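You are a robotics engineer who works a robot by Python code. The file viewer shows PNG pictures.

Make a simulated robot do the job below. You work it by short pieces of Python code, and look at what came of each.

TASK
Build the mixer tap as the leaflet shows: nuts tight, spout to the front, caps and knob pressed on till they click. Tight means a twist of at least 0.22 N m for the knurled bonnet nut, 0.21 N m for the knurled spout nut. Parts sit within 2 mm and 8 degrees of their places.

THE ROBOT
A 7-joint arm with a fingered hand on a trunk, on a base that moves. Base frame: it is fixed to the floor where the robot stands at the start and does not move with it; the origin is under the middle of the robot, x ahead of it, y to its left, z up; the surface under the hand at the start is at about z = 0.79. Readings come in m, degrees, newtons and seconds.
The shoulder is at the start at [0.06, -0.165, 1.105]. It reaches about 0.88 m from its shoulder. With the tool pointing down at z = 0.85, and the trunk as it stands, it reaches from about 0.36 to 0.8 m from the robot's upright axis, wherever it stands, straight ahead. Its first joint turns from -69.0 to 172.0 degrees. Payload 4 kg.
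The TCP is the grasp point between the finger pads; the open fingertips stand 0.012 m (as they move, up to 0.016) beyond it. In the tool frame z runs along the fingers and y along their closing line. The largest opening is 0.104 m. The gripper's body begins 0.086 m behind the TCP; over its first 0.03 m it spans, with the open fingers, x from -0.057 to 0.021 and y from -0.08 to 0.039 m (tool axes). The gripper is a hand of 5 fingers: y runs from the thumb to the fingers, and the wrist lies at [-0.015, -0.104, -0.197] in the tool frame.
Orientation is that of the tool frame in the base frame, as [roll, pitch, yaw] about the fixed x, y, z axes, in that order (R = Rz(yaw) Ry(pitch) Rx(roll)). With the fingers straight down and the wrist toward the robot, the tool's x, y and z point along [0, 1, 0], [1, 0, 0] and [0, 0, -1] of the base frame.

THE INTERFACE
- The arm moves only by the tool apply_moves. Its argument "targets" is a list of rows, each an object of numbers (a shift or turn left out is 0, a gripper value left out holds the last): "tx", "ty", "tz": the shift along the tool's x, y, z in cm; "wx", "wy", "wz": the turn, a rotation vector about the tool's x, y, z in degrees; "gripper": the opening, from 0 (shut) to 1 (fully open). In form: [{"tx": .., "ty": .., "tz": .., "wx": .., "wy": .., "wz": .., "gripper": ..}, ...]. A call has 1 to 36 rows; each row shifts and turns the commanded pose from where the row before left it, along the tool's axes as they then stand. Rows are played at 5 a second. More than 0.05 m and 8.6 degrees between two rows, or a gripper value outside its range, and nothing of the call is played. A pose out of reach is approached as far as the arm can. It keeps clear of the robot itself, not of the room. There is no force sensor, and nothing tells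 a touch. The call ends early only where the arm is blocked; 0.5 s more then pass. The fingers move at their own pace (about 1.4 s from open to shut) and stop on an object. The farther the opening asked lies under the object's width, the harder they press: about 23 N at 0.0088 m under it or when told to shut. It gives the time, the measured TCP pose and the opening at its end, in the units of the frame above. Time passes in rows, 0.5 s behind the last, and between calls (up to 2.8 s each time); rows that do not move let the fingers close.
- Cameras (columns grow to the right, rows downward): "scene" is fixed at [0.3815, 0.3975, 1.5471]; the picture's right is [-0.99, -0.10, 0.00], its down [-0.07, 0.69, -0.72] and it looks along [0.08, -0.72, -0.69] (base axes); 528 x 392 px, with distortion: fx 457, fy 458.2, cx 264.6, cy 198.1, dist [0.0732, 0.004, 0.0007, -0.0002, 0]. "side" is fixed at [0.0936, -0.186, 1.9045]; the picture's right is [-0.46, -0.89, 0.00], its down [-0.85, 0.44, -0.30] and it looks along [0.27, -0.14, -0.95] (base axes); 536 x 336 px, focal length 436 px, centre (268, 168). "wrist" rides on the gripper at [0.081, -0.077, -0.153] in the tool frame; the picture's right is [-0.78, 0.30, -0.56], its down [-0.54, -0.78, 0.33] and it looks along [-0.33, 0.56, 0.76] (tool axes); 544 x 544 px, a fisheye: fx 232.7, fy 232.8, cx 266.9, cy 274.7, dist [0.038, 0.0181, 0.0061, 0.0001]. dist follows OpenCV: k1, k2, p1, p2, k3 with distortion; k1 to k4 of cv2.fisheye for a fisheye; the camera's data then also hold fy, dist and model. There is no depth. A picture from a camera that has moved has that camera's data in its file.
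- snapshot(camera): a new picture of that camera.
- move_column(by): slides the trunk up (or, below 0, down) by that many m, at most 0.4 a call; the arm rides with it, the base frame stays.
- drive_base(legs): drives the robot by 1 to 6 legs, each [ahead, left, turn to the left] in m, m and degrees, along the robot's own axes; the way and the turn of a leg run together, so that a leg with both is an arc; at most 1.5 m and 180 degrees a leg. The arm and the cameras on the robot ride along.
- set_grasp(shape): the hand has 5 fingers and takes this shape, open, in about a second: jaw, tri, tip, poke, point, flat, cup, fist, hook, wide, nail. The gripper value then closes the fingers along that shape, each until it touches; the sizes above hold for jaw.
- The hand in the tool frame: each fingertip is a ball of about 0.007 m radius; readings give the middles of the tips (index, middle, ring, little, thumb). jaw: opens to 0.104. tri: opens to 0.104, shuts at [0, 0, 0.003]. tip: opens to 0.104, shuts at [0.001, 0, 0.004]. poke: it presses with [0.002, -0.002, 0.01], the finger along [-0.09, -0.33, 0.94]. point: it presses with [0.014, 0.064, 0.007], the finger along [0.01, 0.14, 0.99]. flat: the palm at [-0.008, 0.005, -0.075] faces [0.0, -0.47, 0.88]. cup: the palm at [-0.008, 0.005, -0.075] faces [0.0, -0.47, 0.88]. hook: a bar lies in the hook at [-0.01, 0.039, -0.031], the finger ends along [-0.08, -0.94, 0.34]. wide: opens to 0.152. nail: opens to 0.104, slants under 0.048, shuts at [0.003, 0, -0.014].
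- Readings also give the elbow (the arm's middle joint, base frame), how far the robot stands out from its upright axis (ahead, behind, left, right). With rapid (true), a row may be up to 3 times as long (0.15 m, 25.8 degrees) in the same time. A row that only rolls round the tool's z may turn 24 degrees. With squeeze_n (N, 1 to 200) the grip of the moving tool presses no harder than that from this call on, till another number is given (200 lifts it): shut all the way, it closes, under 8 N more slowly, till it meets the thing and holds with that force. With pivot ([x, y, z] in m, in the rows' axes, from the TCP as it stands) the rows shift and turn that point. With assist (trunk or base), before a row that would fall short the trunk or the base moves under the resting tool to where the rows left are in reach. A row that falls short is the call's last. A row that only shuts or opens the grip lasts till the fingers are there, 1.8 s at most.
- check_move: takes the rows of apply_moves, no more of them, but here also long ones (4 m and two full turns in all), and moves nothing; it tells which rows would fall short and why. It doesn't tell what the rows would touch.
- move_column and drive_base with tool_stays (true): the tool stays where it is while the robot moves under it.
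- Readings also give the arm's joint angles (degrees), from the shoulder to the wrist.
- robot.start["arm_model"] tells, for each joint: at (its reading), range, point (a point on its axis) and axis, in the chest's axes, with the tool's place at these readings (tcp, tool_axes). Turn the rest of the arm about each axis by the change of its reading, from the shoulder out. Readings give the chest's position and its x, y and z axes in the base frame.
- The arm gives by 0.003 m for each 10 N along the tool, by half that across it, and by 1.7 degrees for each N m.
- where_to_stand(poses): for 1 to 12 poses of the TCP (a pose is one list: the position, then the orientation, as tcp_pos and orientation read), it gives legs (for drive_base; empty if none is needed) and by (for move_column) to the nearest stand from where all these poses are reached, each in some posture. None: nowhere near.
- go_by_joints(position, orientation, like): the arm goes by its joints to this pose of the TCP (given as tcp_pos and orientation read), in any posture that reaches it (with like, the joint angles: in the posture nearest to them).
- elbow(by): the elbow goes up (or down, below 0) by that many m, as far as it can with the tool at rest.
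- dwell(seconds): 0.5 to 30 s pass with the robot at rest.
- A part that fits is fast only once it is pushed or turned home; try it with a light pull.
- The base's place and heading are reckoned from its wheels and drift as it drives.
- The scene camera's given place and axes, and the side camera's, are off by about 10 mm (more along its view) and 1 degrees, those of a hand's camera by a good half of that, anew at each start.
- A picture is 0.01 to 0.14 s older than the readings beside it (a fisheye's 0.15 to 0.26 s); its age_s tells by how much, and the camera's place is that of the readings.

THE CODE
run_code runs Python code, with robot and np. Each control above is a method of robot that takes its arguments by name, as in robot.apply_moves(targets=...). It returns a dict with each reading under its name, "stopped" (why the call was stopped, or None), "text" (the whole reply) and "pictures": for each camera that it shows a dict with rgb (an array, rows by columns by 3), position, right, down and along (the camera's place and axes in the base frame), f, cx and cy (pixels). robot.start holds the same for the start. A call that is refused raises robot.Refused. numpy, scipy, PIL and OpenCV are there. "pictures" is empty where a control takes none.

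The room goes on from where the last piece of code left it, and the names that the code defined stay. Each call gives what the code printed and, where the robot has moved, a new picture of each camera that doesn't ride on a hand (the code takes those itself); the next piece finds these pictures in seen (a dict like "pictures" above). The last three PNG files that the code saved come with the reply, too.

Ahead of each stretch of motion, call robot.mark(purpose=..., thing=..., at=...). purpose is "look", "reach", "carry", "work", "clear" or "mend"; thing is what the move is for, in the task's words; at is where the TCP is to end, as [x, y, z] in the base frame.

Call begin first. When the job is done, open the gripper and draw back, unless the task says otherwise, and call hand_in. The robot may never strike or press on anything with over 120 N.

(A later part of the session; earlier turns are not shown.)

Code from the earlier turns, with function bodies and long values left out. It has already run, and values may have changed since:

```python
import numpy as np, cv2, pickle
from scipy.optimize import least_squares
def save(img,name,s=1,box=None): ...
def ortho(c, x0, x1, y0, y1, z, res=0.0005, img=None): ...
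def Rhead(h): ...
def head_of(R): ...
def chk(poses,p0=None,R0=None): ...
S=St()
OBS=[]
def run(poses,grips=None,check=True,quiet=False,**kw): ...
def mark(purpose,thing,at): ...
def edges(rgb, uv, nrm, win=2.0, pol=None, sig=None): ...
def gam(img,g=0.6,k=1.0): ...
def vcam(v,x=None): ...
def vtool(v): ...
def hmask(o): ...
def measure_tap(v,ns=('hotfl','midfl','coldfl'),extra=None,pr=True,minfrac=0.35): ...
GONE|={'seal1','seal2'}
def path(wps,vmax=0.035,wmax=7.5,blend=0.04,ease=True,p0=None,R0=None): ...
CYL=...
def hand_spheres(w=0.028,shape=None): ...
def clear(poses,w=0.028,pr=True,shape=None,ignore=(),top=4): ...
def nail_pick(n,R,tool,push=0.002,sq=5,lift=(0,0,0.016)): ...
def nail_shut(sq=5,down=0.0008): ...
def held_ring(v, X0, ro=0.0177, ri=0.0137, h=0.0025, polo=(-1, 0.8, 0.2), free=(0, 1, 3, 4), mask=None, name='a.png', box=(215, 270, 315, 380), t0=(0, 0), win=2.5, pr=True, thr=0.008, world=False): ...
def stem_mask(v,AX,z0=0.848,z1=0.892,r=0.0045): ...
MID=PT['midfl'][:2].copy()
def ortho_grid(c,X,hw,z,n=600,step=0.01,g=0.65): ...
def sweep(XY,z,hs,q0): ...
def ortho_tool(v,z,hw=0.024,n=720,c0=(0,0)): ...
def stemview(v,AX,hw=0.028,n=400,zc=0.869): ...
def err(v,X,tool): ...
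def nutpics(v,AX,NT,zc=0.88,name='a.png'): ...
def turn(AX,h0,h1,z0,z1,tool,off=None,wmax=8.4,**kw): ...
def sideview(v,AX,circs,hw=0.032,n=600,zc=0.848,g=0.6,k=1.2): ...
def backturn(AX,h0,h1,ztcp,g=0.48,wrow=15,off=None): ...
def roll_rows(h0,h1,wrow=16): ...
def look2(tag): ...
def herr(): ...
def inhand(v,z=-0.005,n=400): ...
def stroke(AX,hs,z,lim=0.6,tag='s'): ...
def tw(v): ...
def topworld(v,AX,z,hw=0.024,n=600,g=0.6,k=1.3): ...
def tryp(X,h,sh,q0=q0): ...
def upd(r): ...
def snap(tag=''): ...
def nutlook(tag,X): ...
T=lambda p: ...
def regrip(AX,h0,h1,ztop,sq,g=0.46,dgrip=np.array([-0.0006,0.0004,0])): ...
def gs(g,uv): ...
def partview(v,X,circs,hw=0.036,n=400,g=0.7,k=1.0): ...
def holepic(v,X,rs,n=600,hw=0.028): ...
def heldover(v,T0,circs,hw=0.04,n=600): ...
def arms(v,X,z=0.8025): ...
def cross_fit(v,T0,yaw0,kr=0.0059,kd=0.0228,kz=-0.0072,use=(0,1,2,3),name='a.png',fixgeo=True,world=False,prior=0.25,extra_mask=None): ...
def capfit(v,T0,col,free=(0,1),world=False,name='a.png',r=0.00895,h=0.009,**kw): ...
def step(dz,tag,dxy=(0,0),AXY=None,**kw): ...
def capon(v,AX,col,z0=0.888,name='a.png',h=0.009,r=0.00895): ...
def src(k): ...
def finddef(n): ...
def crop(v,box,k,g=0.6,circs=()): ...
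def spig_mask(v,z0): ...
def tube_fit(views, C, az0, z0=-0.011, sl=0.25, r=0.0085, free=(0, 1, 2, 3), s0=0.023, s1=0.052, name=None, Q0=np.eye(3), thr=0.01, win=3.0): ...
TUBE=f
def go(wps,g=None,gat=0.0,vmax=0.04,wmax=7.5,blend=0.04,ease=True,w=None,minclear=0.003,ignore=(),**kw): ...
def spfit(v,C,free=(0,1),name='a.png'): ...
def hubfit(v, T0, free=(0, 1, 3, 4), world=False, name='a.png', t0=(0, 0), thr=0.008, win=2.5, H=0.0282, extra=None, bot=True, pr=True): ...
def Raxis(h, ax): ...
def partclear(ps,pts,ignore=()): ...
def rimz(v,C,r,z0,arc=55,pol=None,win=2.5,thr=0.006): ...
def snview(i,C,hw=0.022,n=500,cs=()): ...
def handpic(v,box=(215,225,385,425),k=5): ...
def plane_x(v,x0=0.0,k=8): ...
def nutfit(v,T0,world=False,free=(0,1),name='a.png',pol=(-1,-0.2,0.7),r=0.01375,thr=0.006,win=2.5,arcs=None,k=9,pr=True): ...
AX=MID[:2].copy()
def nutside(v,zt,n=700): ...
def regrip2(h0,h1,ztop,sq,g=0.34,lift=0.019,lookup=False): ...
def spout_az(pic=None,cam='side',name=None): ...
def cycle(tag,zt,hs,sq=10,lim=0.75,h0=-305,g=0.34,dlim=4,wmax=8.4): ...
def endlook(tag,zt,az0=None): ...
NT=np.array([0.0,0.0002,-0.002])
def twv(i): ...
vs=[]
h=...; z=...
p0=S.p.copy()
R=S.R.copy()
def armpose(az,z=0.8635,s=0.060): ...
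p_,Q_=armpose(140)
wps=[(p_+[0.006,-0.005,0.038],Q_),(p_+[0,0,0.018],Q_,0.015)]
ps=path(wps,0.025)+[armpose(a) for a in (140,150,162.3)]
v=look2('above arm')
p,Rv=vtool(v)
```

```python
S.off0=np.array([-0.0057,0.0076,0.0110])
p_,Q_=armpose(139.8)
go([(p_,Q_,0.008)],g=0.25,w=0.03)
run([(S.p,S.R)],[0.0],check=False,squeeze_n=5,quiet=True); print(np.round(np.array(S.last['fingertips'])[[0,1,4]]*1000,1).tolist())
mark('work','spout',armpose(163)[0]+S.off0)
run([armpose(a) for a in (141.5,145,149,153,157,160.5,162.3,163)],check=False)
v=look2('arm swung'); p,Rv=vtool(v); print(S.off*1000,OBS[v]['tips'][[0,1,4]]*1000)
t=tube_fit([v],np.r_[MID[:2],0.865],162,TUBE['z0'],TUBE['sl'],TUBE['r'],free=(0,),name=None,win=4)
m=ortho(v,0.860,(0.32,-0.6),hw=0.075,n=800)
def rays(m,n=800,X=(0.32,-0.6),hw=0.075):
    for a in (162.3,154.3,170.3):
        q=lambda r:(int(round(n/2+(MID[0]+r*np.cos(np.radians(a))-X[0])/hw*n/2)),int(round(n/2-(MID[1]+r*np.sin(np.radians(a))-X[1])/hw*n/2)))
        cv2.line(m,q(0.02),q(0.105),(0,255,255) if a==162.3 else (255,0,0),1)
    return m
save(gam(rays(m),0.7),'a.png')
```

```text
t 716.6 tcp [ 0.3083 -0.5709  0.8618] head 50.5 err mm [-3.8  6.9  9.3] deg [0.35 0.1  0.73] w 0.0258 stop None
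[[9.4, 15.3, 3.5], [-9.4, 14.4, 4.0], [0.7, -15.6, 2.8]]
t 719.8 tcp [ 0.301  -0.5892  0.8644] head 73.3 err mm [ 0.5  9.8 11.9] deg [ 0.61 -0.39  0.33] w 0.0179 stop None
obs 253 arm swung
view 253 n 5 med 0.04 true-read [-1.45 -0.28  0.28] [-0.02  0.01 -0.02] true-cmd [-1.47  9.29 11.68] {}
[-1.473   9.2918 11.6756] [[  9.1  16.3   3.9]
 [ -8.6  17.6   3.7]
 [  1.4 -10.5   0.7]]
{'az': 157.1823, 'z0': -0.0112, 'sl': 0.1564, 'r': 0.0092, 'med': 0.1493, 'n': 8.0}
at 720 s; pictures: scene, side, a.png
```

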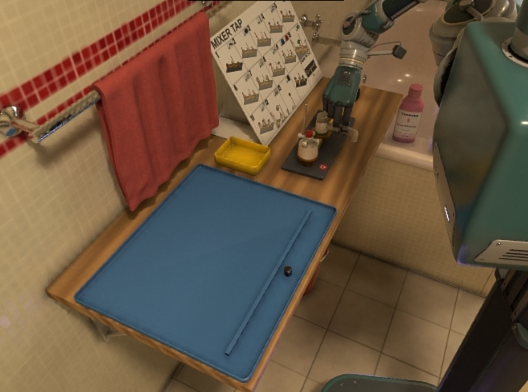

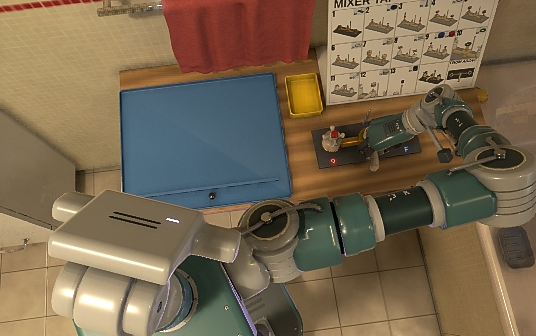

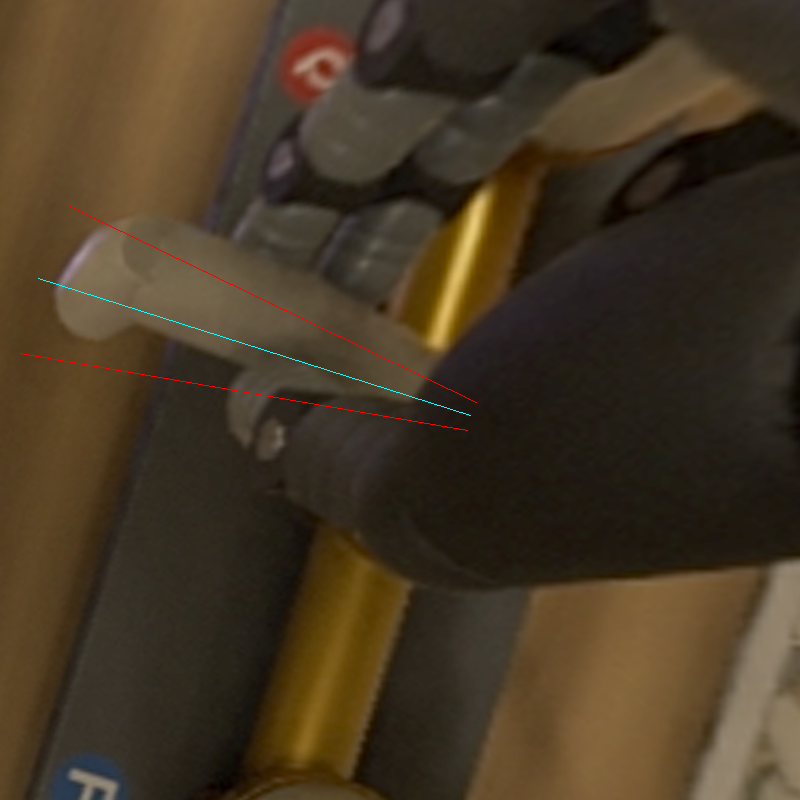

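```python
run([armpose(a) for a in (165,167.3,168.6)],check=False)
v=look2('arm swung 2'); p,Rv=vtool(v); print(S.off*1000,OBS[v]['tips'][[0,1,4]]*1000)
t=tube_fit([v],np.r_[MID[:2],0.865],162,TUBE['z0'],TUBE['sl'],TUBE['r'],free=(0,),name=None,win=4)
save(gam(rays(ortho(v,0.860,(0.32,-0.6),hw=0.075,n=800)),0.7),'a.png')
```

```text
t 721.4 tcp [ 0.2998 -0.5931  0.8643] head 78.8 err mm [ 0.6 11.6 11.8] deg [ 0.9  -0.59  0.23] w 0.0175 stop None
obs 254 arm swung 2
view 254 n 7 med 0.04 true-read [-1.41  0.1  -0.43] [ 0.07 -0.   -0.05] true-cmd [-0.78 11.75 11.27] {}
[-0.7821 11.7546 11.2673] [[  9.4  19.4   5.1]
 [ -8.6  19.    3.8]
 [  1.4 -10.5   0.7]]
{'az': 159.0192, 'z0': -0.0112, 'sl': 0.1564, 'r': 0.0092, 'med': 0.0609, 'n': 8.0}
at 722 s; pictures: scene, side, a.png
```

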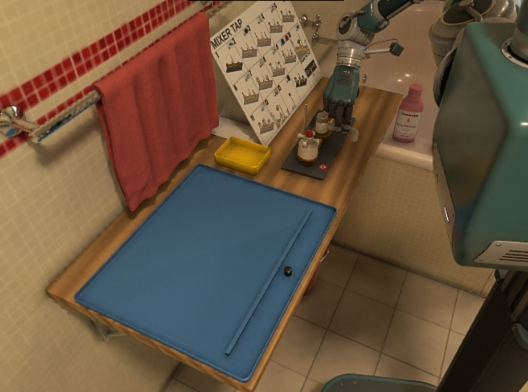

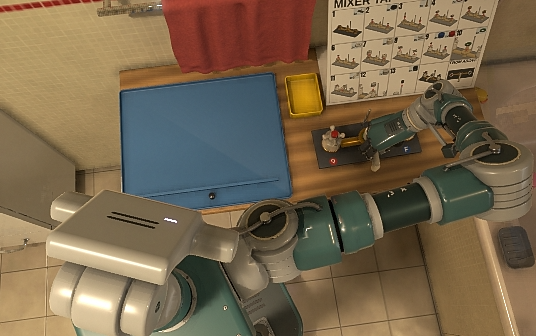

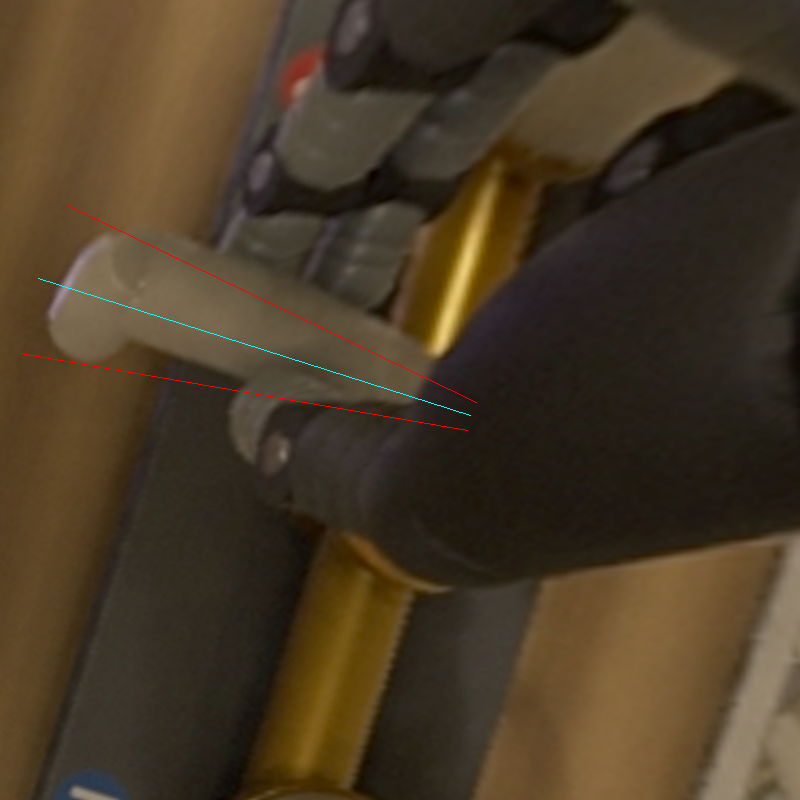

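```python
upd(robot.dwell(seconds=1.0))
v=look2('arm held'); p,Rv=vtool(v); print(S.off*1000,OBS[v]['tips'][[0,1,4]]*1000,twv(v))
t=tube_fit([v],np.r_[MID[:2],0.865],160,TUBE['z0'],TUBE['sl'],TUBE['r'],free=(0,),name=None,win=4)
_=measure_tap(v)
save(np.hstack([gam(rays(ortho(i,0.860,(0.32,-0.6),hw=0.075,n=700),n=700),0.7) for i in (254,v)]),'a.png')
save(gam(OBS[v]['pic']['rgb'],0.7),'b.png',2)
```

```text
obs 255 arm held
view 255 n 7 med 0.05 true-read [-1.38  0.15 -0.5 ] [ 0.06 -0.   -0.05] true-cmd [-0.75 11.8  11.2 ] {}
[-0.7526 11.8004 11.2037] [[  9.4  19.4   5.1]
 [ -8.6  19.    3.8]
 [  1.4 -10.5   0.7]] [ 0.85 -0.67  0.18]
{'az': 159.0725, 'z0': -0.0112, 'sl': 0.1564, 'r': 0.0092, 'med': 0.1277, 'n': 9.0}
coldfl [1.02 0.62] 0.39
at 723 s; pictures: scene, side, a.png, b.png
```

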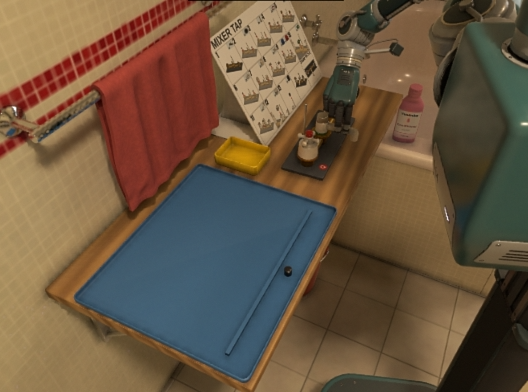

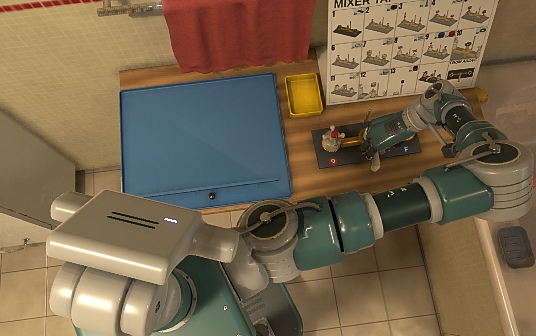

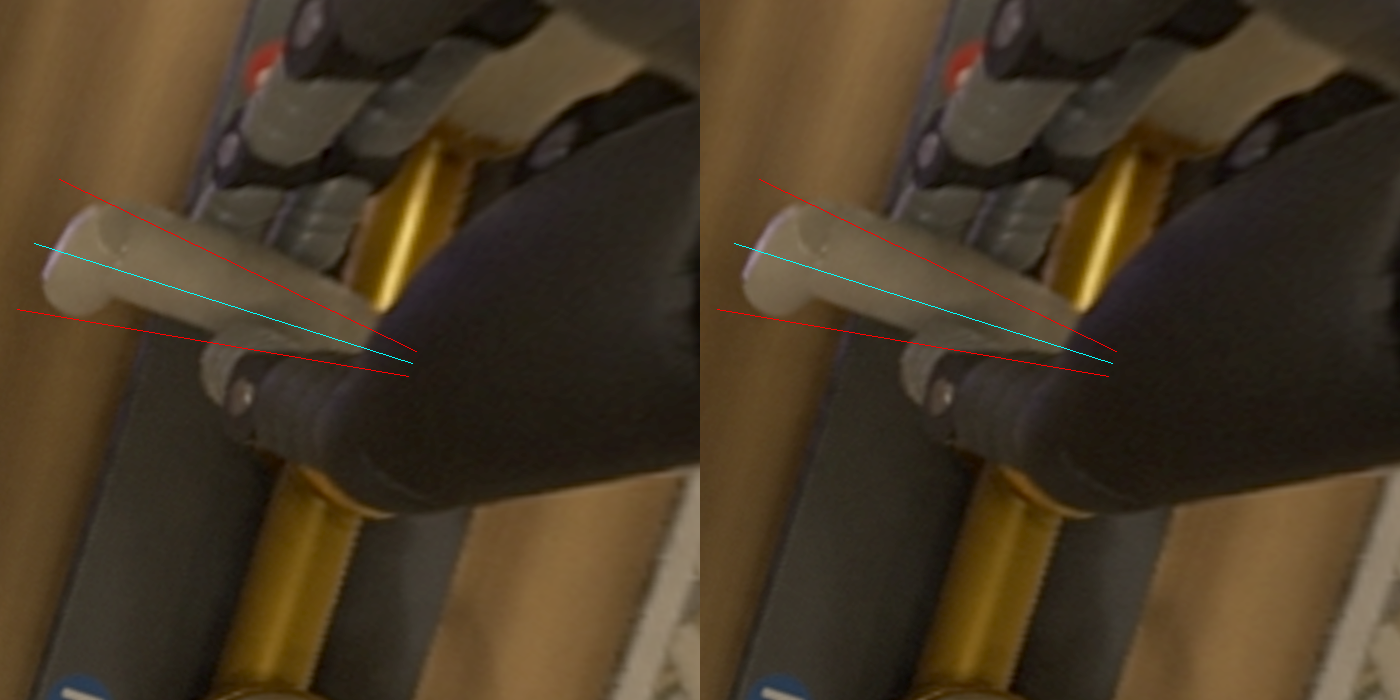

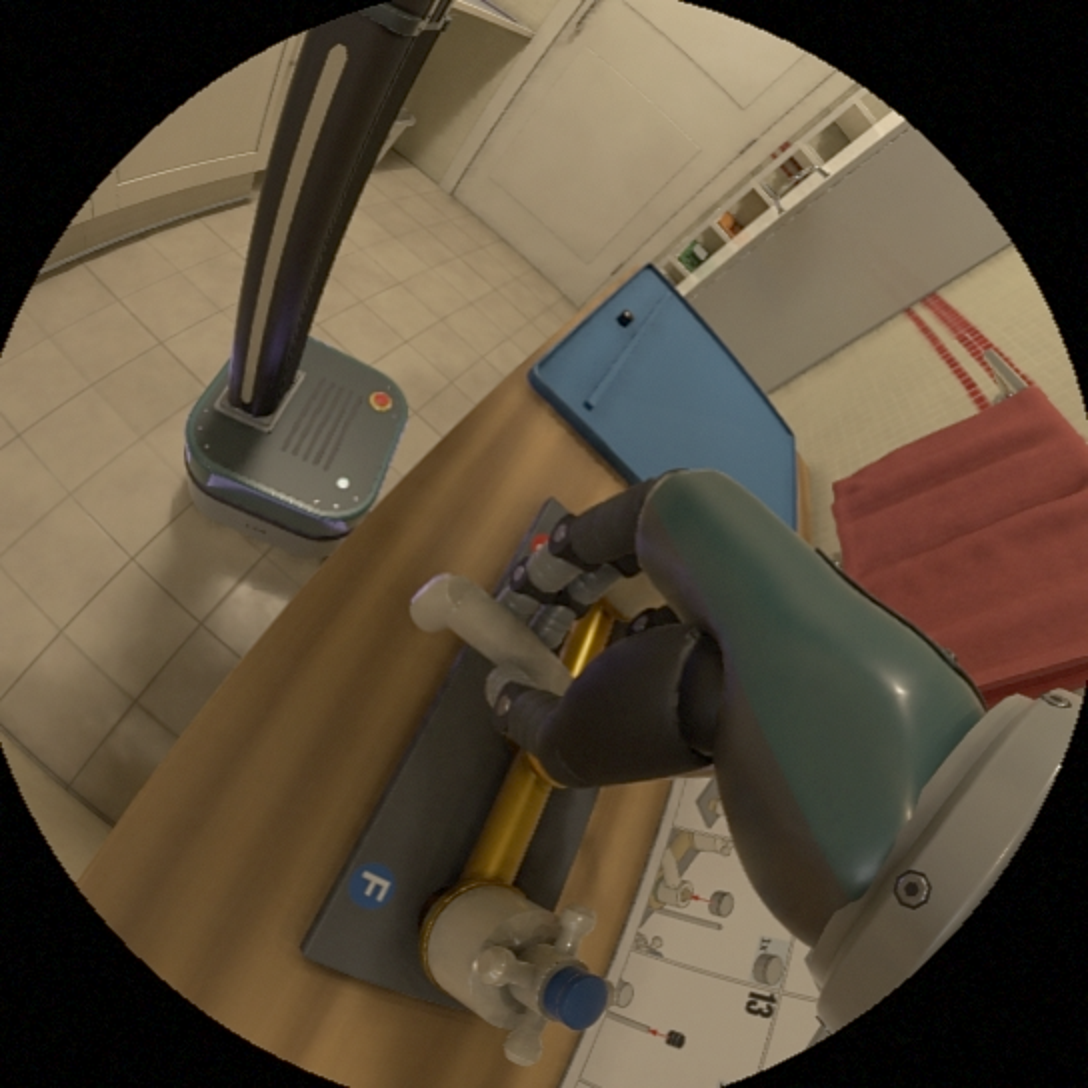

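```python
mark('clear','spout',np.r_[MID[:2],0.903])
ps=[armpose(a) for a in (165,161,160.5,160.5,160.5)]
run(ps,[None,None,0.34,None,None],check=False,squeeze_n=200)
Q_=S.R.copy(); S.off=np.array([-0.0048,0.0075,0.0100])
t_=np.r_[MID[:2],0.903]-S.off
go([(S.p+[0,0,0.034],Q_,0.014),(t_,Q_)],vmax=0.025,blend=0.012,w=0.035)
v=look2('spout check'); p,Rv=vtool(v); print(S.off*1000,OBS[v]['tips'][[0,1,4]]*1000)
t=tube_fit([v],np.r_[MID[:2],0.865],160,TUBE['z0'],TUBE['sl'],TUBE['r'],free=(0,),name=None,win=4); print('side',spout_az()+2)
f=nutfit(v,np.r_[AX,0.8795],world=True,free=(2,5),pol=None,name=None)
_=measure_tap(v)
save(gam(rays(ortho(v,0.860,(0.32,-0.6),hw=0.075,n=800)),0.7),'a.png')
save(np.hstack([nutside(251,0.880),nutside(v,0.880)]),'b.png')
```

```text
t 724.8 tcp [ 0.2954 -0.5902  0.8618] head 70.6 err mm [-5.9  6.4  9.3] deg [ 0.   -0.    0.13] w 0.0351 stop None
t 727.2 tcp [ 0.3527 -0.6098  0.9045] head 70.7 err mm [-4.4  6.6 11.5] deg [ 0.   -0.    0.23] w 0.0352 stop None
obs 256 spout check
view 256 n 22 med 0.06 true-read [-0.92  0.59 -0.68] [ 0.17  0.03 -0.07] true-cmd [-5.27  7.23 10.82] {'C': [-0.1, -0.1]}
[-5.2731  7.2252 10.821 ] [[  9.3  24.9   4.3]
 [ -8.8  24.5   3.9]
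 [ -0.5 -25.5   2.7]]
{'az': 156.6585, 'z0': -0.0112, 'sl': 0.1564, 'r': 0.0092, 'med': 0.324, 'n': 28.0}
side 157.65298158379775
nut top [ 0.3522 -0.609   0.8812] tool [-0.39  0.36 22.61] tilt [0. 0.] r 13.28 med 0.22 n 62
hotfl [ 0.37 -0.88] 0.35
midfl [-0.68 -0.34] 0.38
coldfl [-0.62 -0.04] 0.56
at 728 s; pictures: scene, side, a.png, b.png
```

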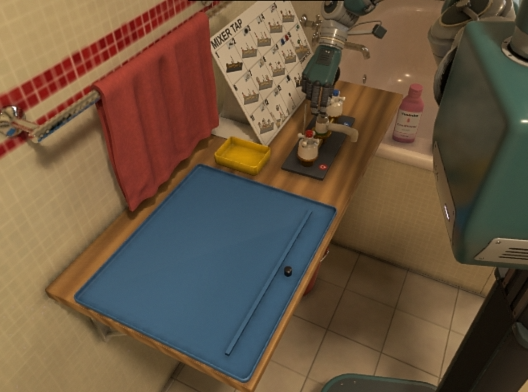

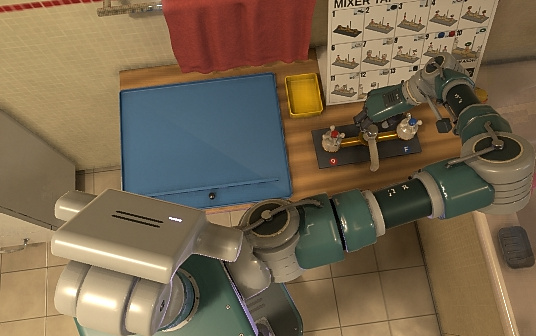

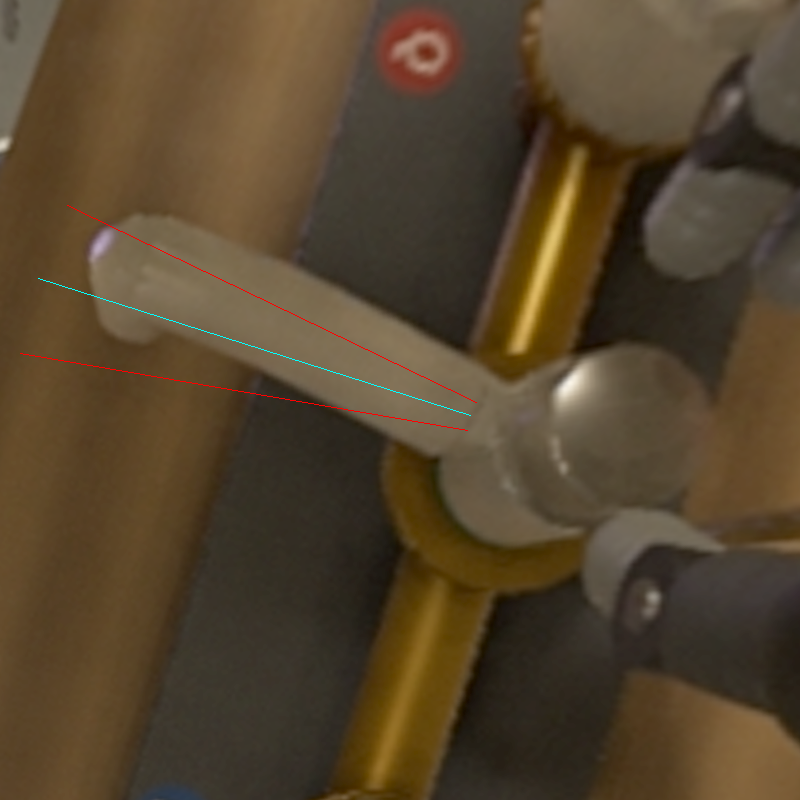

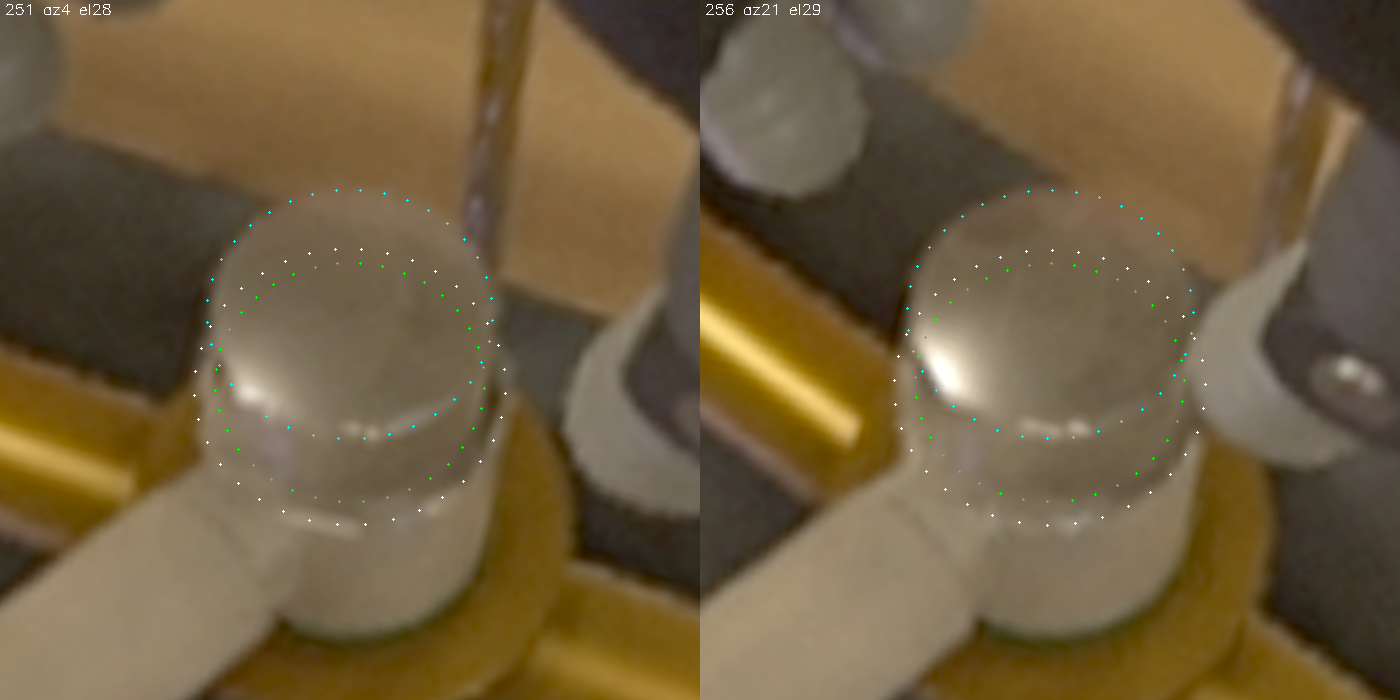

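```python
save(np.hstack([plane_x(i,k=6)[:, :450] for i in (241,246,247)]),'a.png')
for i in (234,241,246):
    p,Rv=vtool(i); print(i,'rod in tool',(Rv.T@(np.array([0.3957,-0.6238,0.9])-p)*1000).round(1),np.hypot(*(Rv.T@(np.array([0.3957,-0.6238,0.9])-p))[:2]))
save(np.hstack([crop(i,(200,290,330,420),5) for i in (247,248)]),'b.png')
save(np.hstack([topworld(i,AX,0.880,hw=0.022,n=600) for i in (251,256)]),'c.png')
```

```text
234 rod in tool [ 21.3 -41.2 -20. ] 0.046389249144403
241 rod in tool [ 29.9 -35.6 -19.1] 0.04651969986199913
246 rod in tool [ 45.8  -8.5 -22.2] 0.046534036922565525
at 728 s; pictures: a.png, b.png, c.png
```

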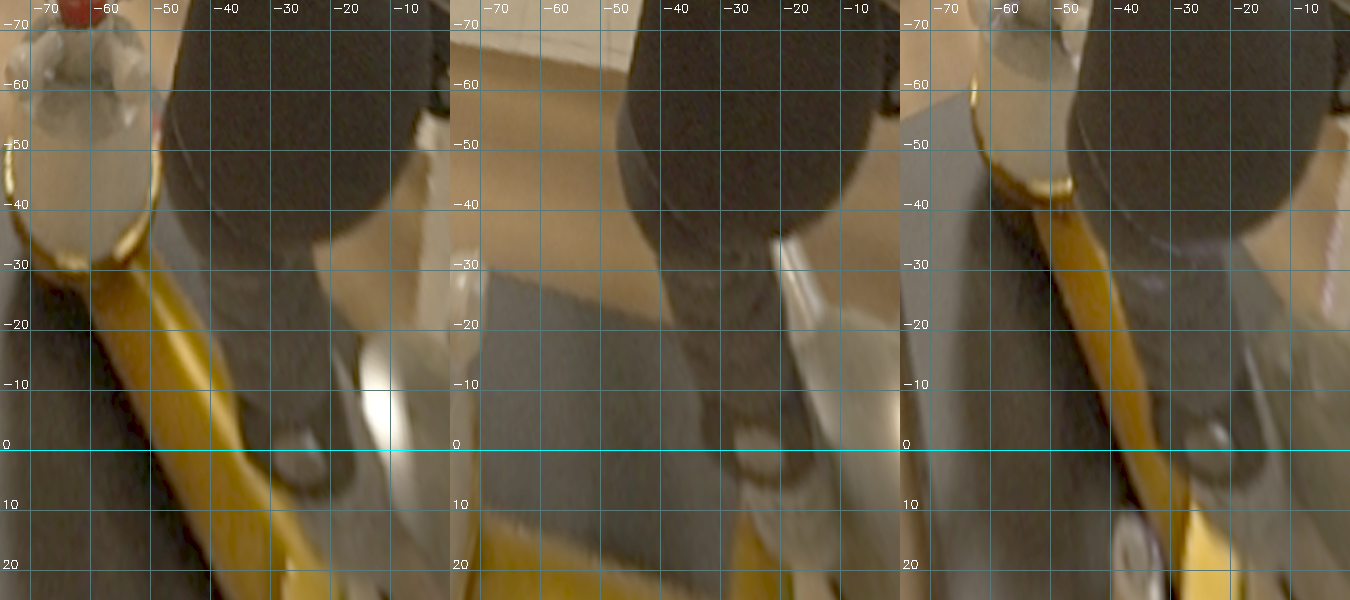

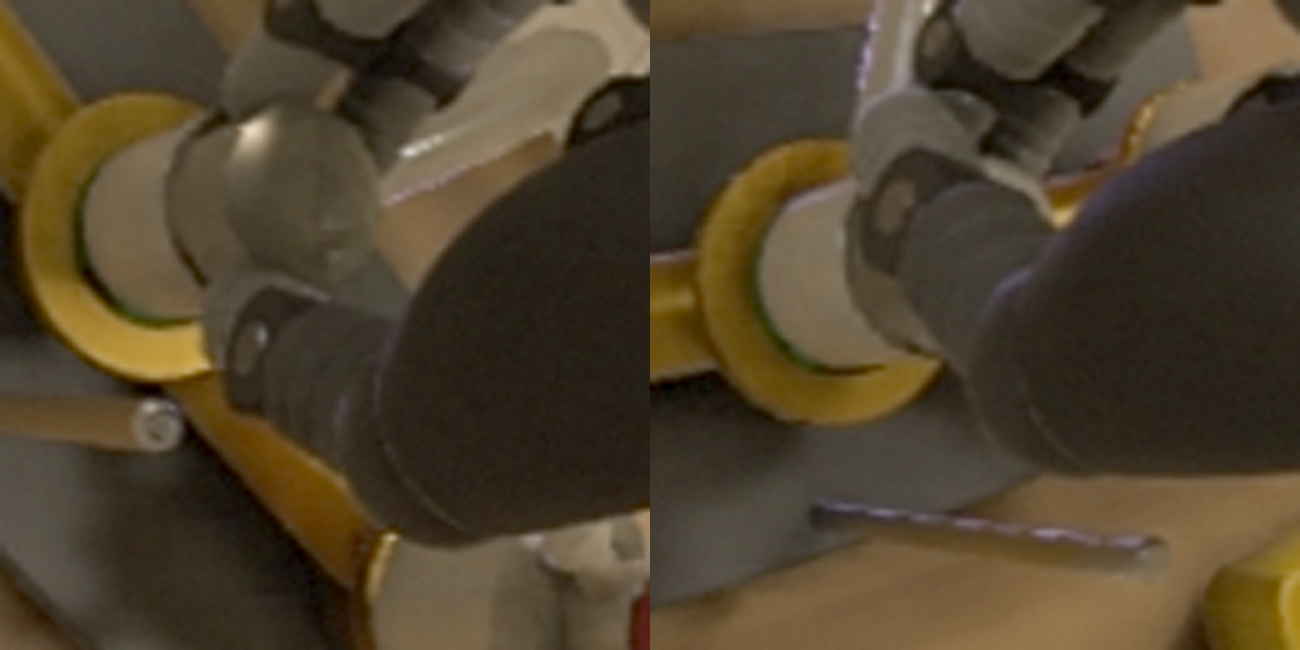

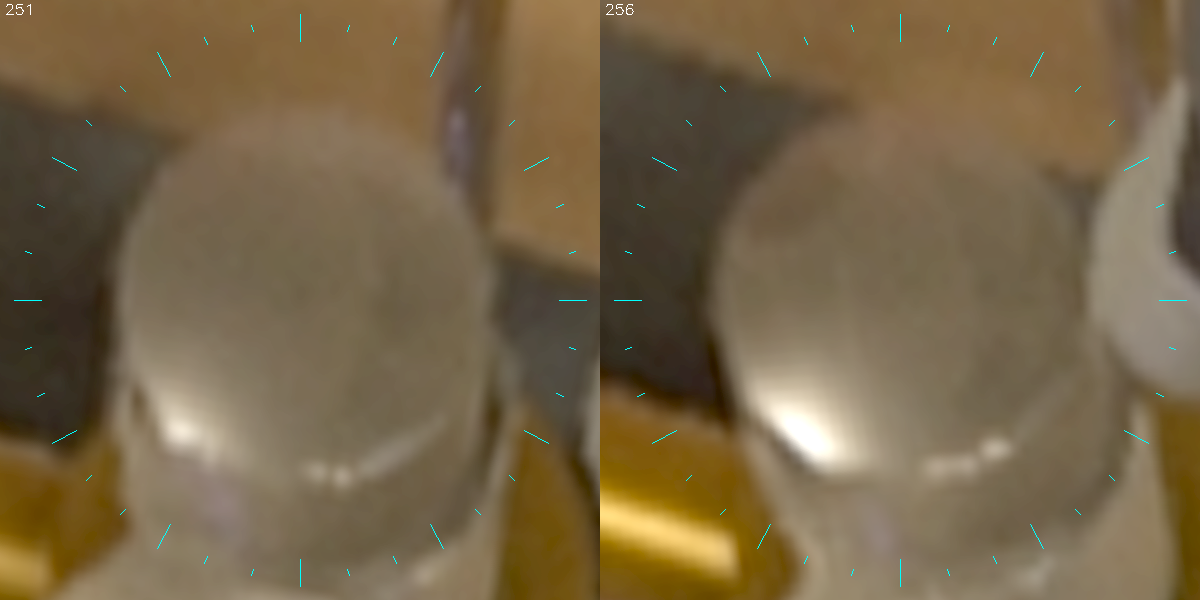

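```python
def nutphase(v,zt=0.880,pr=True):
    c=vcam(v); m=hmask(OBS[v]); a=np.linspace(0,2*np.pi,180,endpoint=False); C=np.r_[AX,zt]; r=0.0137; co=np.zeros(5)
    A=np.c_[np.ones_like(a),np.cos(a),np.sin(a),np.cos(2*a),np.sin(2*a)]; H=np.c_[np.cos(12*a),np.sin(12*a)]
    for it in range(3):
        rr=r+A@co*1e-3; P=lambda rr,da=0: c.proj(C+np.c_[rr*np.cos(a+da),rr*np.sin(a+da),0*a])
        uv=P(rr); tg=P(rr,1e-3)-uv; nr=np.c_[tg[:,1],-tg[:,0]]; nr/=np.linalg.norm(nr,axis=1)[:,None]; J=((P(rr+1e-3)-uv)*nr).sum(1); nr*=np.sign(J)[:,None]; J=np.abs(J)
        d,mm=edges(c.rgb,uv,nr,2.0 if it==0 else 1.2,None); ok=(mm>0.01)&~m[uv[:,1].round().astype(int),uv[:,0].round().astype(int)]
        y=(A@co+d/J)[ok]; M=np.c_[A,H][ok]; w=np.minimum(mm[ok]/0.04,1)
        s=least_squares(lambda x: np.r_[(M@x-y)*w,x[3:5]*2],np.r_[co,0,0],loss='cauchy',f_scale=0.25); co=s.x[:5]
    ph=(np.degrees(np.arctan2(s.x[6],s.x[5]))/12)%30; amp=np.hypot(*s.x[5:])
    if pr: print(v,OBS[v]['tag'],'head %.0f'%head_of(OBS[v]['cR']),'phase %.1f amp %.2f n %d'%(ph,amp,ok.sum()))
    return ph,amp
for i,zt in ((235,.8826),(236,.8827),(237,.882),(238,.8819),(239,.8811),(240,.8811),(242,.8803),(243,.8802),(245,.880),(246,.880),(251,.880),(256,.880)): nutphase(i,zt)
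```

```text
235 n1 end head 60 phase 4.5 amp 0.13 n 102
236 n2 open head -55 phase 6.6 amp 0.15 n 177
237 n2 end head 55 phase 27.1 amp 0.13 n 111
238 n3 open head -55 phase 26.8 amp 0.20 n 175
239 n3 end head 55 phase 22.9 amp 0.17 n 108
240 n4 open head -55 phase 19.9 amp 0.19 n 179
242 n4 end2 head 55 phase 17.1 amp 0.07 n 114
243 n5 open head -55 phase 15.3 amp 0.18 n 180
245 n5 head -105 phase 28.4 amp 0.19 n 109
246 tight head -119 phase 12.4 amp 0.13 n 109
251 n5 free head 55 phase 15.4 amp 0.09 n 178
256 spout check head 70 phase 0.7 amp 0.14 n 153
at 728 s; pictures: none, as the robot has not moved
```

```python
mark('mend','spout nut',np.r_[MID[:2],0.878])
OFF0=np.array([-0.0050,0.0073,0.0100]); NT=np.array([0.0,0.0002,-0.002])
R=Rhead(-296); p2=np.r_[AX,0.8798]-R@NT-OFF0
go([(p2,R,0.010)],ignore=('snut2','spig','spigtip'),w=0.035)
v=look2('nut open'); p,Rv=vtool(v); print('give',S.off*1000,'nut in tool',Rv.T@(np.r_[AX,0.8798]-p)*1000,twv(v)); nutphase(v)
```

```text
close: {'hub': (0.0058, 'tipT')}
t 729.1 tcp [ 0.3536 -0.6101  0.8795] head 64.4 err mm [-3.6  6.3 11.7] deg [0.04 0.09 0.43] w 0.0352 stop None
obs 257 nut open
view 257 n 14 med 0.04 true-read [-1.42  1.19 -0.74] [ 0.06  0.06 -0.08] true-cmd [-4.98  7.3  11.16] {'C': [-0.0, -0.1]}
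give [-4.9836  7.3021 11.1555] nut in tool [ 0.0153  0.1915 -0.8443] [0.1  0.15 0.35]
257 nut open head 64 phase 3.7 amp 0.15 n 173
at 730 s; pictures: scene, side
```

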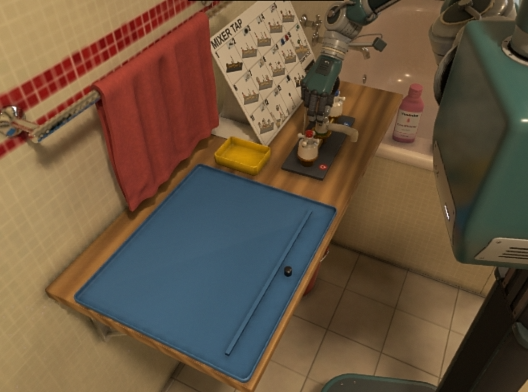

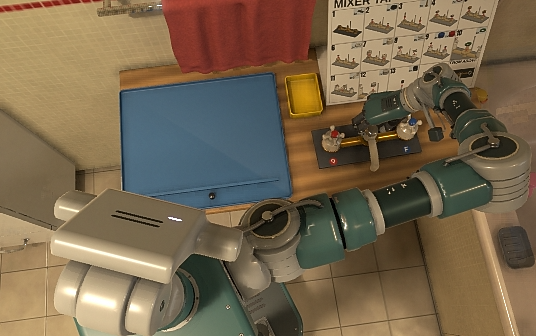

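```python
OFF0=np.array([-0.0050,0.0073,0.0112])
p2=np.r_[AX,0.8798]-R@NT-OFF0
run([(p2,R)]*2,[0.09,None],check=False,squeeze_n=200,quiet=True)
def nstate(tag,az0=158):
    v=look2(tag); p,Rv=vtool(v)
    print('twist %.2f'%herr(),twv(v),'give',(S.off*1000).round(1),'nut in tool',(Rv.T@(np.r_[AX,0.8798]-p)*1000).round(1),(OBS[v]['tips'][[0,1,4]]*1000).round(1).tolist(),S.last['width'])
    nutphase(v); t=tube_fit([v],np.r_[MID[:2],0.865],az0,TUBE['z0'],TUBE['sl'],TUBE['r'],free=(0,),name=None,win=4); print('side',round(spout_az()+1.2,1))
    return v
v0=nstate('nut gripped')
run(turn(AX,-296,-276,0.8798,0.8798,NT,wmax=6),quiet=True); h=-276
v=nstate('nut back 20')
save(np.hstack([topworld(i,AX,0.880,hw=0.03,n=600) for i in (v0,v)]),'a.png')
```

```text
obs 258 nut gripped
view 258 n 13 med 0.06 true-read [-1.63 -0.45 -0.42] [ 0.01  0.08 -0.06] true-cmd [-7.1   7.46  9.78] {'C': [-0.0, -0.1]}
twist 0.43 [0.15 0.13 0.37] give [-7.1  7.5  9.8] nut in tool [-2.   1.  -3.4] [[8.2, 15.5, 3.0], [-9.9, 18.1, 3.0], [0.5, -17.2, 1.5]] 0.0201
258 nut gripped head 64 phase 2.0 amp 0.20 n 106
{'az': 156.6499, 'z0': -0.0112, 'sl': 0.1564, 'r': 0.0092, 'med': 0.3061, 'n': 28.0}
side 156.8
obs 259 nut back 20
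view 259 n 12 med 0.05 true-read [-0.86  1.46 -1.64] [ 0.11  0.09 -0.1 ] true-cmd [-5.89  7.19  9.86] {'C': [-0.0, -0.1]}
twist 0.33 [ 0.38 -0.14  0.23] give [-5.9  7.2  9.9] nut in tool [-0.9  0.4 -3.3] [[7.7, 16.3, 3.2], [-9.4, 15.5, 3.6], [2.3, -17.1, 1.5]] 0.019
259 nut back 20 head 84 phase 11.4 amp 0.25 n 114
{'az': 157.3364, 'z0': -0.0112, 'sl': 0.1564, 'r': 0.0092, 'med': 0.2641, 'n': 28.0}
side 157.6
at 733 s; pictures: scene, side, a.png
```

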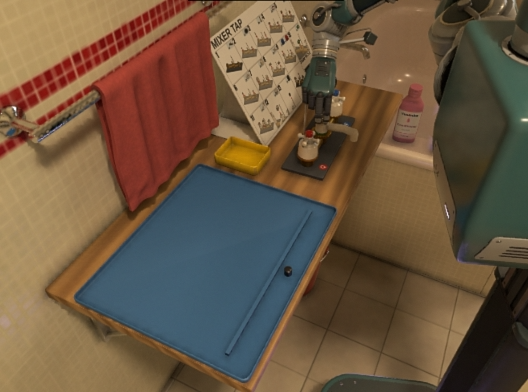

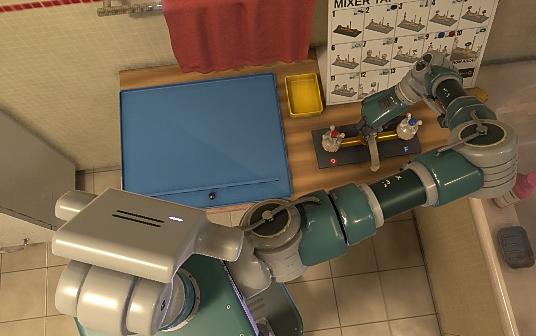

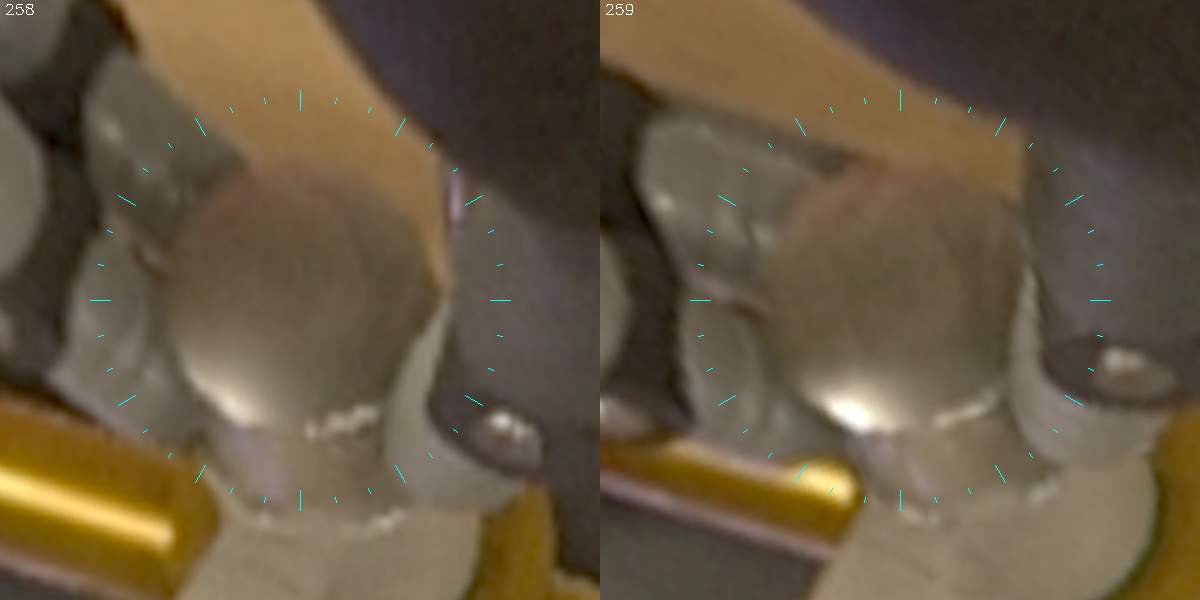

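```python
run(turn(AX,-276,-236,0.8800,0.8802,NT,wmax=6),quiet=True); h=-236
v=nstate('nut back 60')
save(np.hstack([topworld(i,AX,0.880,hw=0.03,n=600) for i in (259,v)]),'a.png')
save(nutside(v,0.880),'b.png')
```

```text
obs 260 nut back 60
view 260 n 9 med 0.06 true-read [-1.02  0.42 -2.52] [-0.01 -0.    0.03] true-cmd [-6.78  5.22  8.68] {}
twist 0.33 [ 0.27 -0.06  0.36] give [-6.8  5.2  8.7] nut in tool [-2.7  0.9 -4.1] [[9.2, 14.1, 3.2], [-8.9, 17.5, 3.0], [-2.4, -17.2, 1.8]] 0.0187
260 nut back 60 head 124 phase 2.2 amp 0.18 n 105
{'az': 160.1131, 'z0': -0.0112, 'sl': 0.1564, 'r': 0.0092, 'med': 0.4294, 'n': 22.0}
side 159.0
at 735 s; pictures: scene, side, a.png, b.png
```

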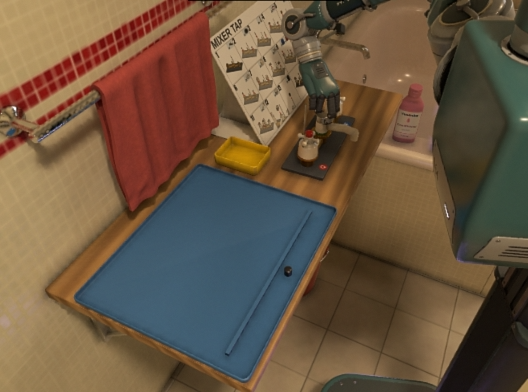

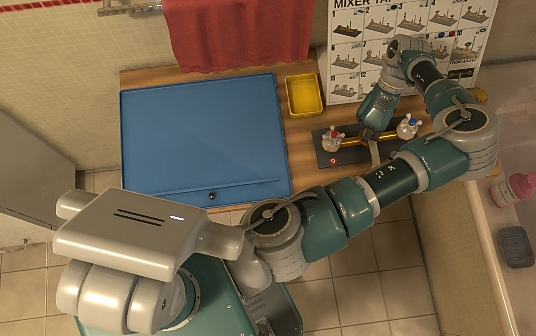

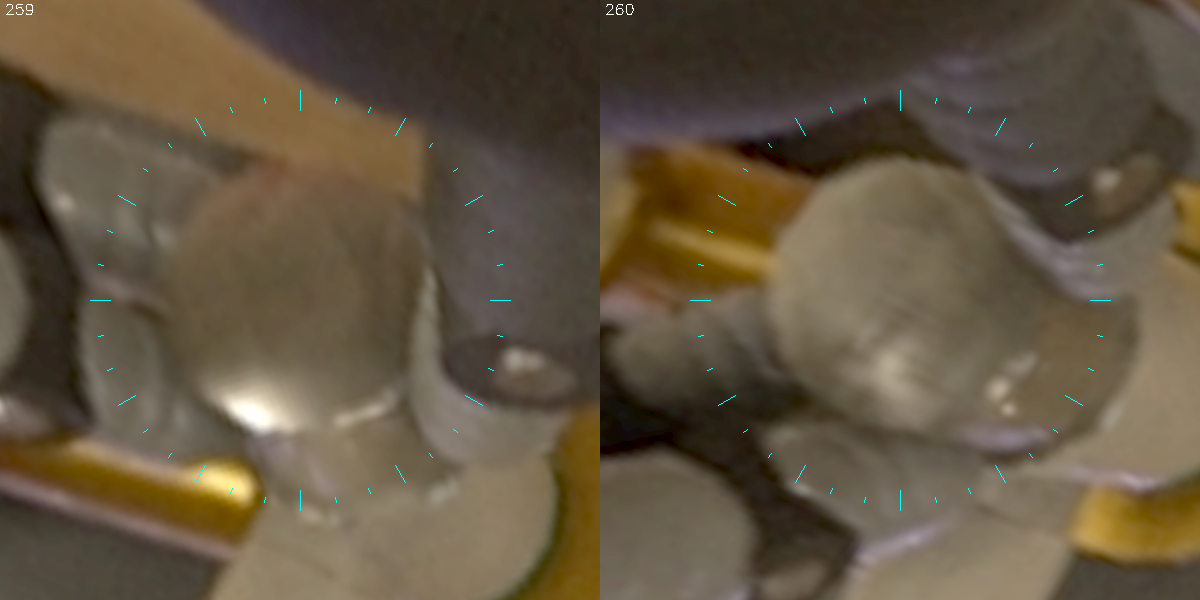

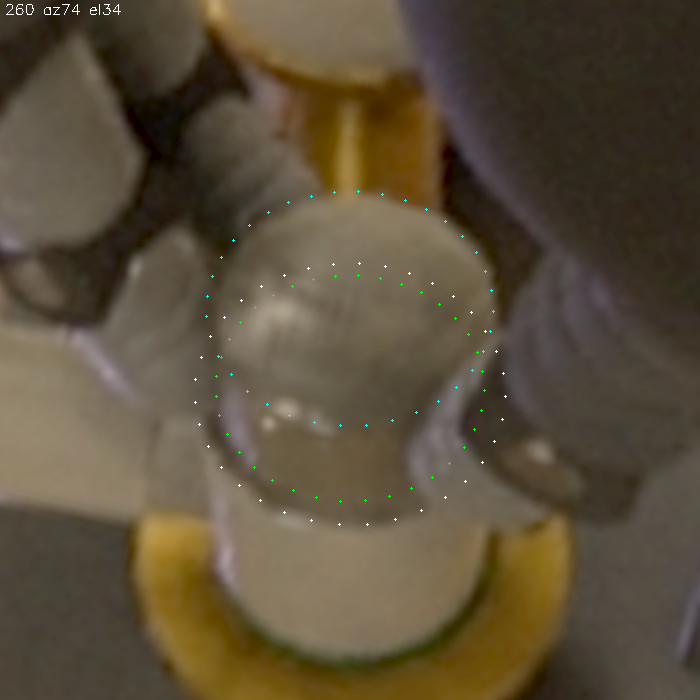

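```python
mark('mend','spout',np.r_[MID[:2]+0.06*np.array([np.cos(2.79),np.sin(2.79)]),0.863])
run([(S.p+[0,0,0.001],S.R)]*3,[0.33,None,None],check=False,squeeze_n=200,quiet=True)
S.off0=np.array([-0.0058,0.0066,0.0098]); S.off=S.off0.copy()
p_,Q_=armpose(159.6)
wps=[(S.p+[0,0,0.024],Rhead(-250),0.012),(p_+[0.008,-0.003,0.036],Q_),(p_+[0,0,0.016],Q_,0.015),(p_,Q_,0.008)]
ps=path(wps,0.025,blend=0.012); clear([(p+S.off,Q) for p,Q in ps],0.035,top=5,ignore=('spig','spigtip')); print(chk(ps,S.p,S.R))
go(wps,vmax=0.025,blend=0.012,w=0.035,ignore=('spig','spigtip','snut2'),g=0.27,gat=0.6)
v=look2('at arm'); p,Rv=vtool(v); print(S.off*1000,OBS[v]['tips'][[0,1,4]]*1000)
t=tube_fit([v],np.r_[MID[:2],0.865],160,TUBE['z0'],TUBE['sl'],TUBE['r'],free=(0,),name=None,win=4)
print('arm point in tool',Rv.T@(np.r_[MID[:2]+0.06*np.array([np.cos(np.radians(t['az'])),np.sin(np.radians(t['az']))]),0.860]-p)*1000)
save(gam(rays(ortho(v,0.860,(0.32,-0.6),hw=0.075,n=800)),0.7),'a.png')
```

```text
{'snut2': (0.0029, 'tipT'), 'hub': (0.0089, 'tipT'), 'rod': (0.0171, 'IP'), 'midfl': (0.035, 'tip1'), 'hotcr': (0.0406, 'DIP1')}
every row is in reach
close: {'hub': (0.0089, 'tipT')}
t 740.8 tcp [ 0.2969 -0.5872  0.8649] head 70.0 err mm [-4.9  7.5 11.2] deg [ 0.43 -0.27  0.43] w 0.0274 stop None
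obs 261 at arm
view 261 n 7 med 0.03 true-read [-0.71  0.41 -0.39] [ 0.01  0.01 -0.01] true-cmd [-5.67  7.8  10.81] {}
[-5.6718  7.8013 10.8087] [[  7.9  21.2   4. ]
 [ -9.4  21.1   3.8]
 [  0.3 -22.9   3.1]]
{'az': 159.3547, 'z0': -0.0112, 'sl': 0.1564, 'r': 0.0092, 'med': 0.4085, 'n': 18.0}
arm point in tool [-0.2855 -0.9477  4.5026]
at 741 s; pictures: scene, side, a.png
```

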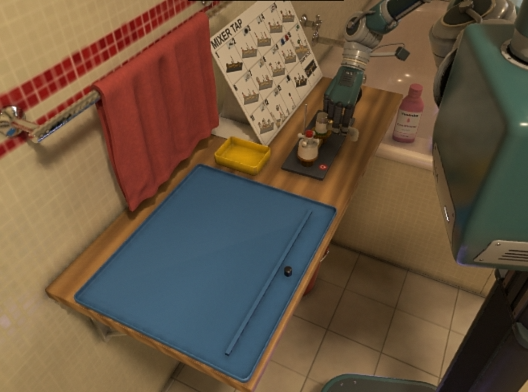

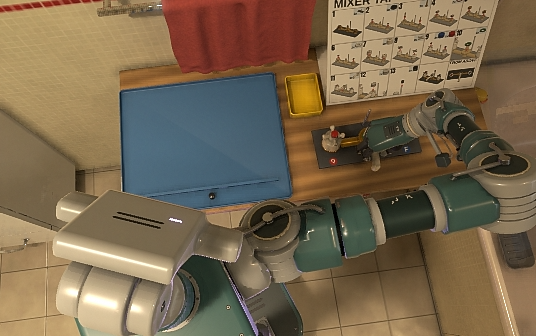

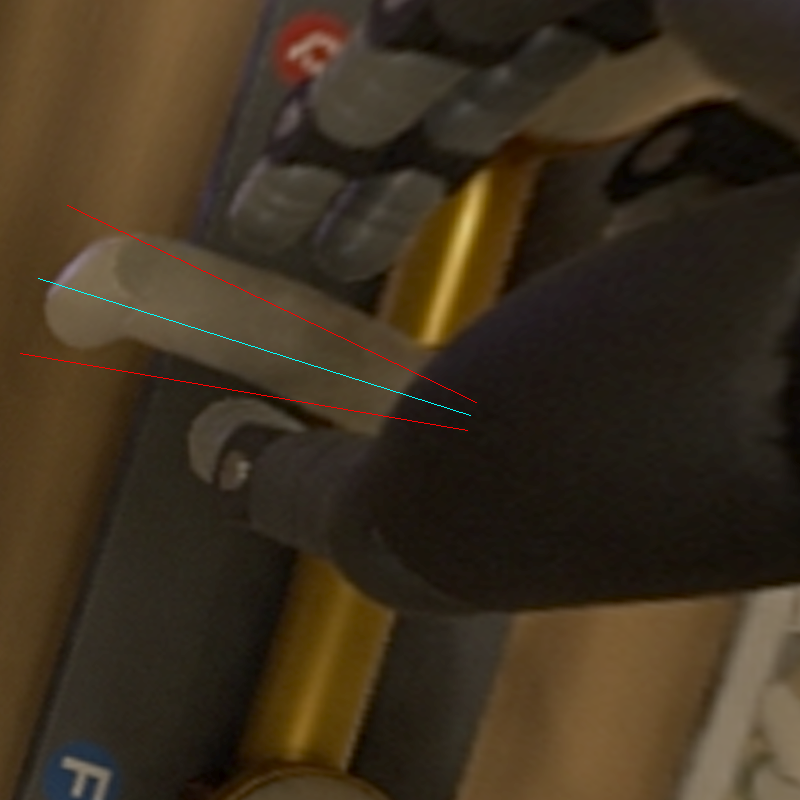

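```python
S.off0=np.array([-0.0056,0.0074,0.0108])
run([(S.p,S.R)],[0.0],check=False,squeeze_n=5,quiet=True); print(np.round(np.array(S.last['fingertips'])[[0,1,4]]*1000,1).tolist())
mark('work','spout',armpose(166.5)[0]+S.off0)
run([armpose(a) for a in (161,163.5,165.8,167)],check=False)
v=look2('arm swung 3'); p,Rv=vtool(v); print(S.off*1000,OBS[v]['tips'][[0,1,4]]*1000)
t=tube_fit([v],np.r_[MID[:2],0.865],165,TUBE['z0'],TUBE['sl'],TUBE['r'],free=(0,),name=None,win=4)
save(gam(rays(ortho(v,0.860,(0.32,-0.6),hw=0.075,n=800)),0.7),'a.png')
```

```text
[[8.8, 15.0, 4.0], [-8.3, 13.9, 4.2], [0.2, -14.5, 3.3]]
t 743.9 tcp [ 0.2953 -0.5968  0.8649] head 77.3 err mm [-4.1  6.1 12.2] deg [ 0.08 -0.12  0.33] w 0.0136 stop None
obs 262 arm swung 3
view 262 n 5 med 0.03 true-read [-1.69  0.51 -0.97] [ 0.01  0.03 -0.01] true-cmd [-5.8   6.52 11.23] {}
[-5.8049  6.517  11.2291] [[  8.8  15.    4. ]
 [ -7.7  15.3   4. ]
 [  0.2 -14.5   3.3]]
{'az': 164.1033, 'z0': -0.0112, 'sl': 0.1564, 'r': 0.0092, 'med': 0.3993, 'n': 4.0}
at 744 s; pictures: scene, side, a.png
```

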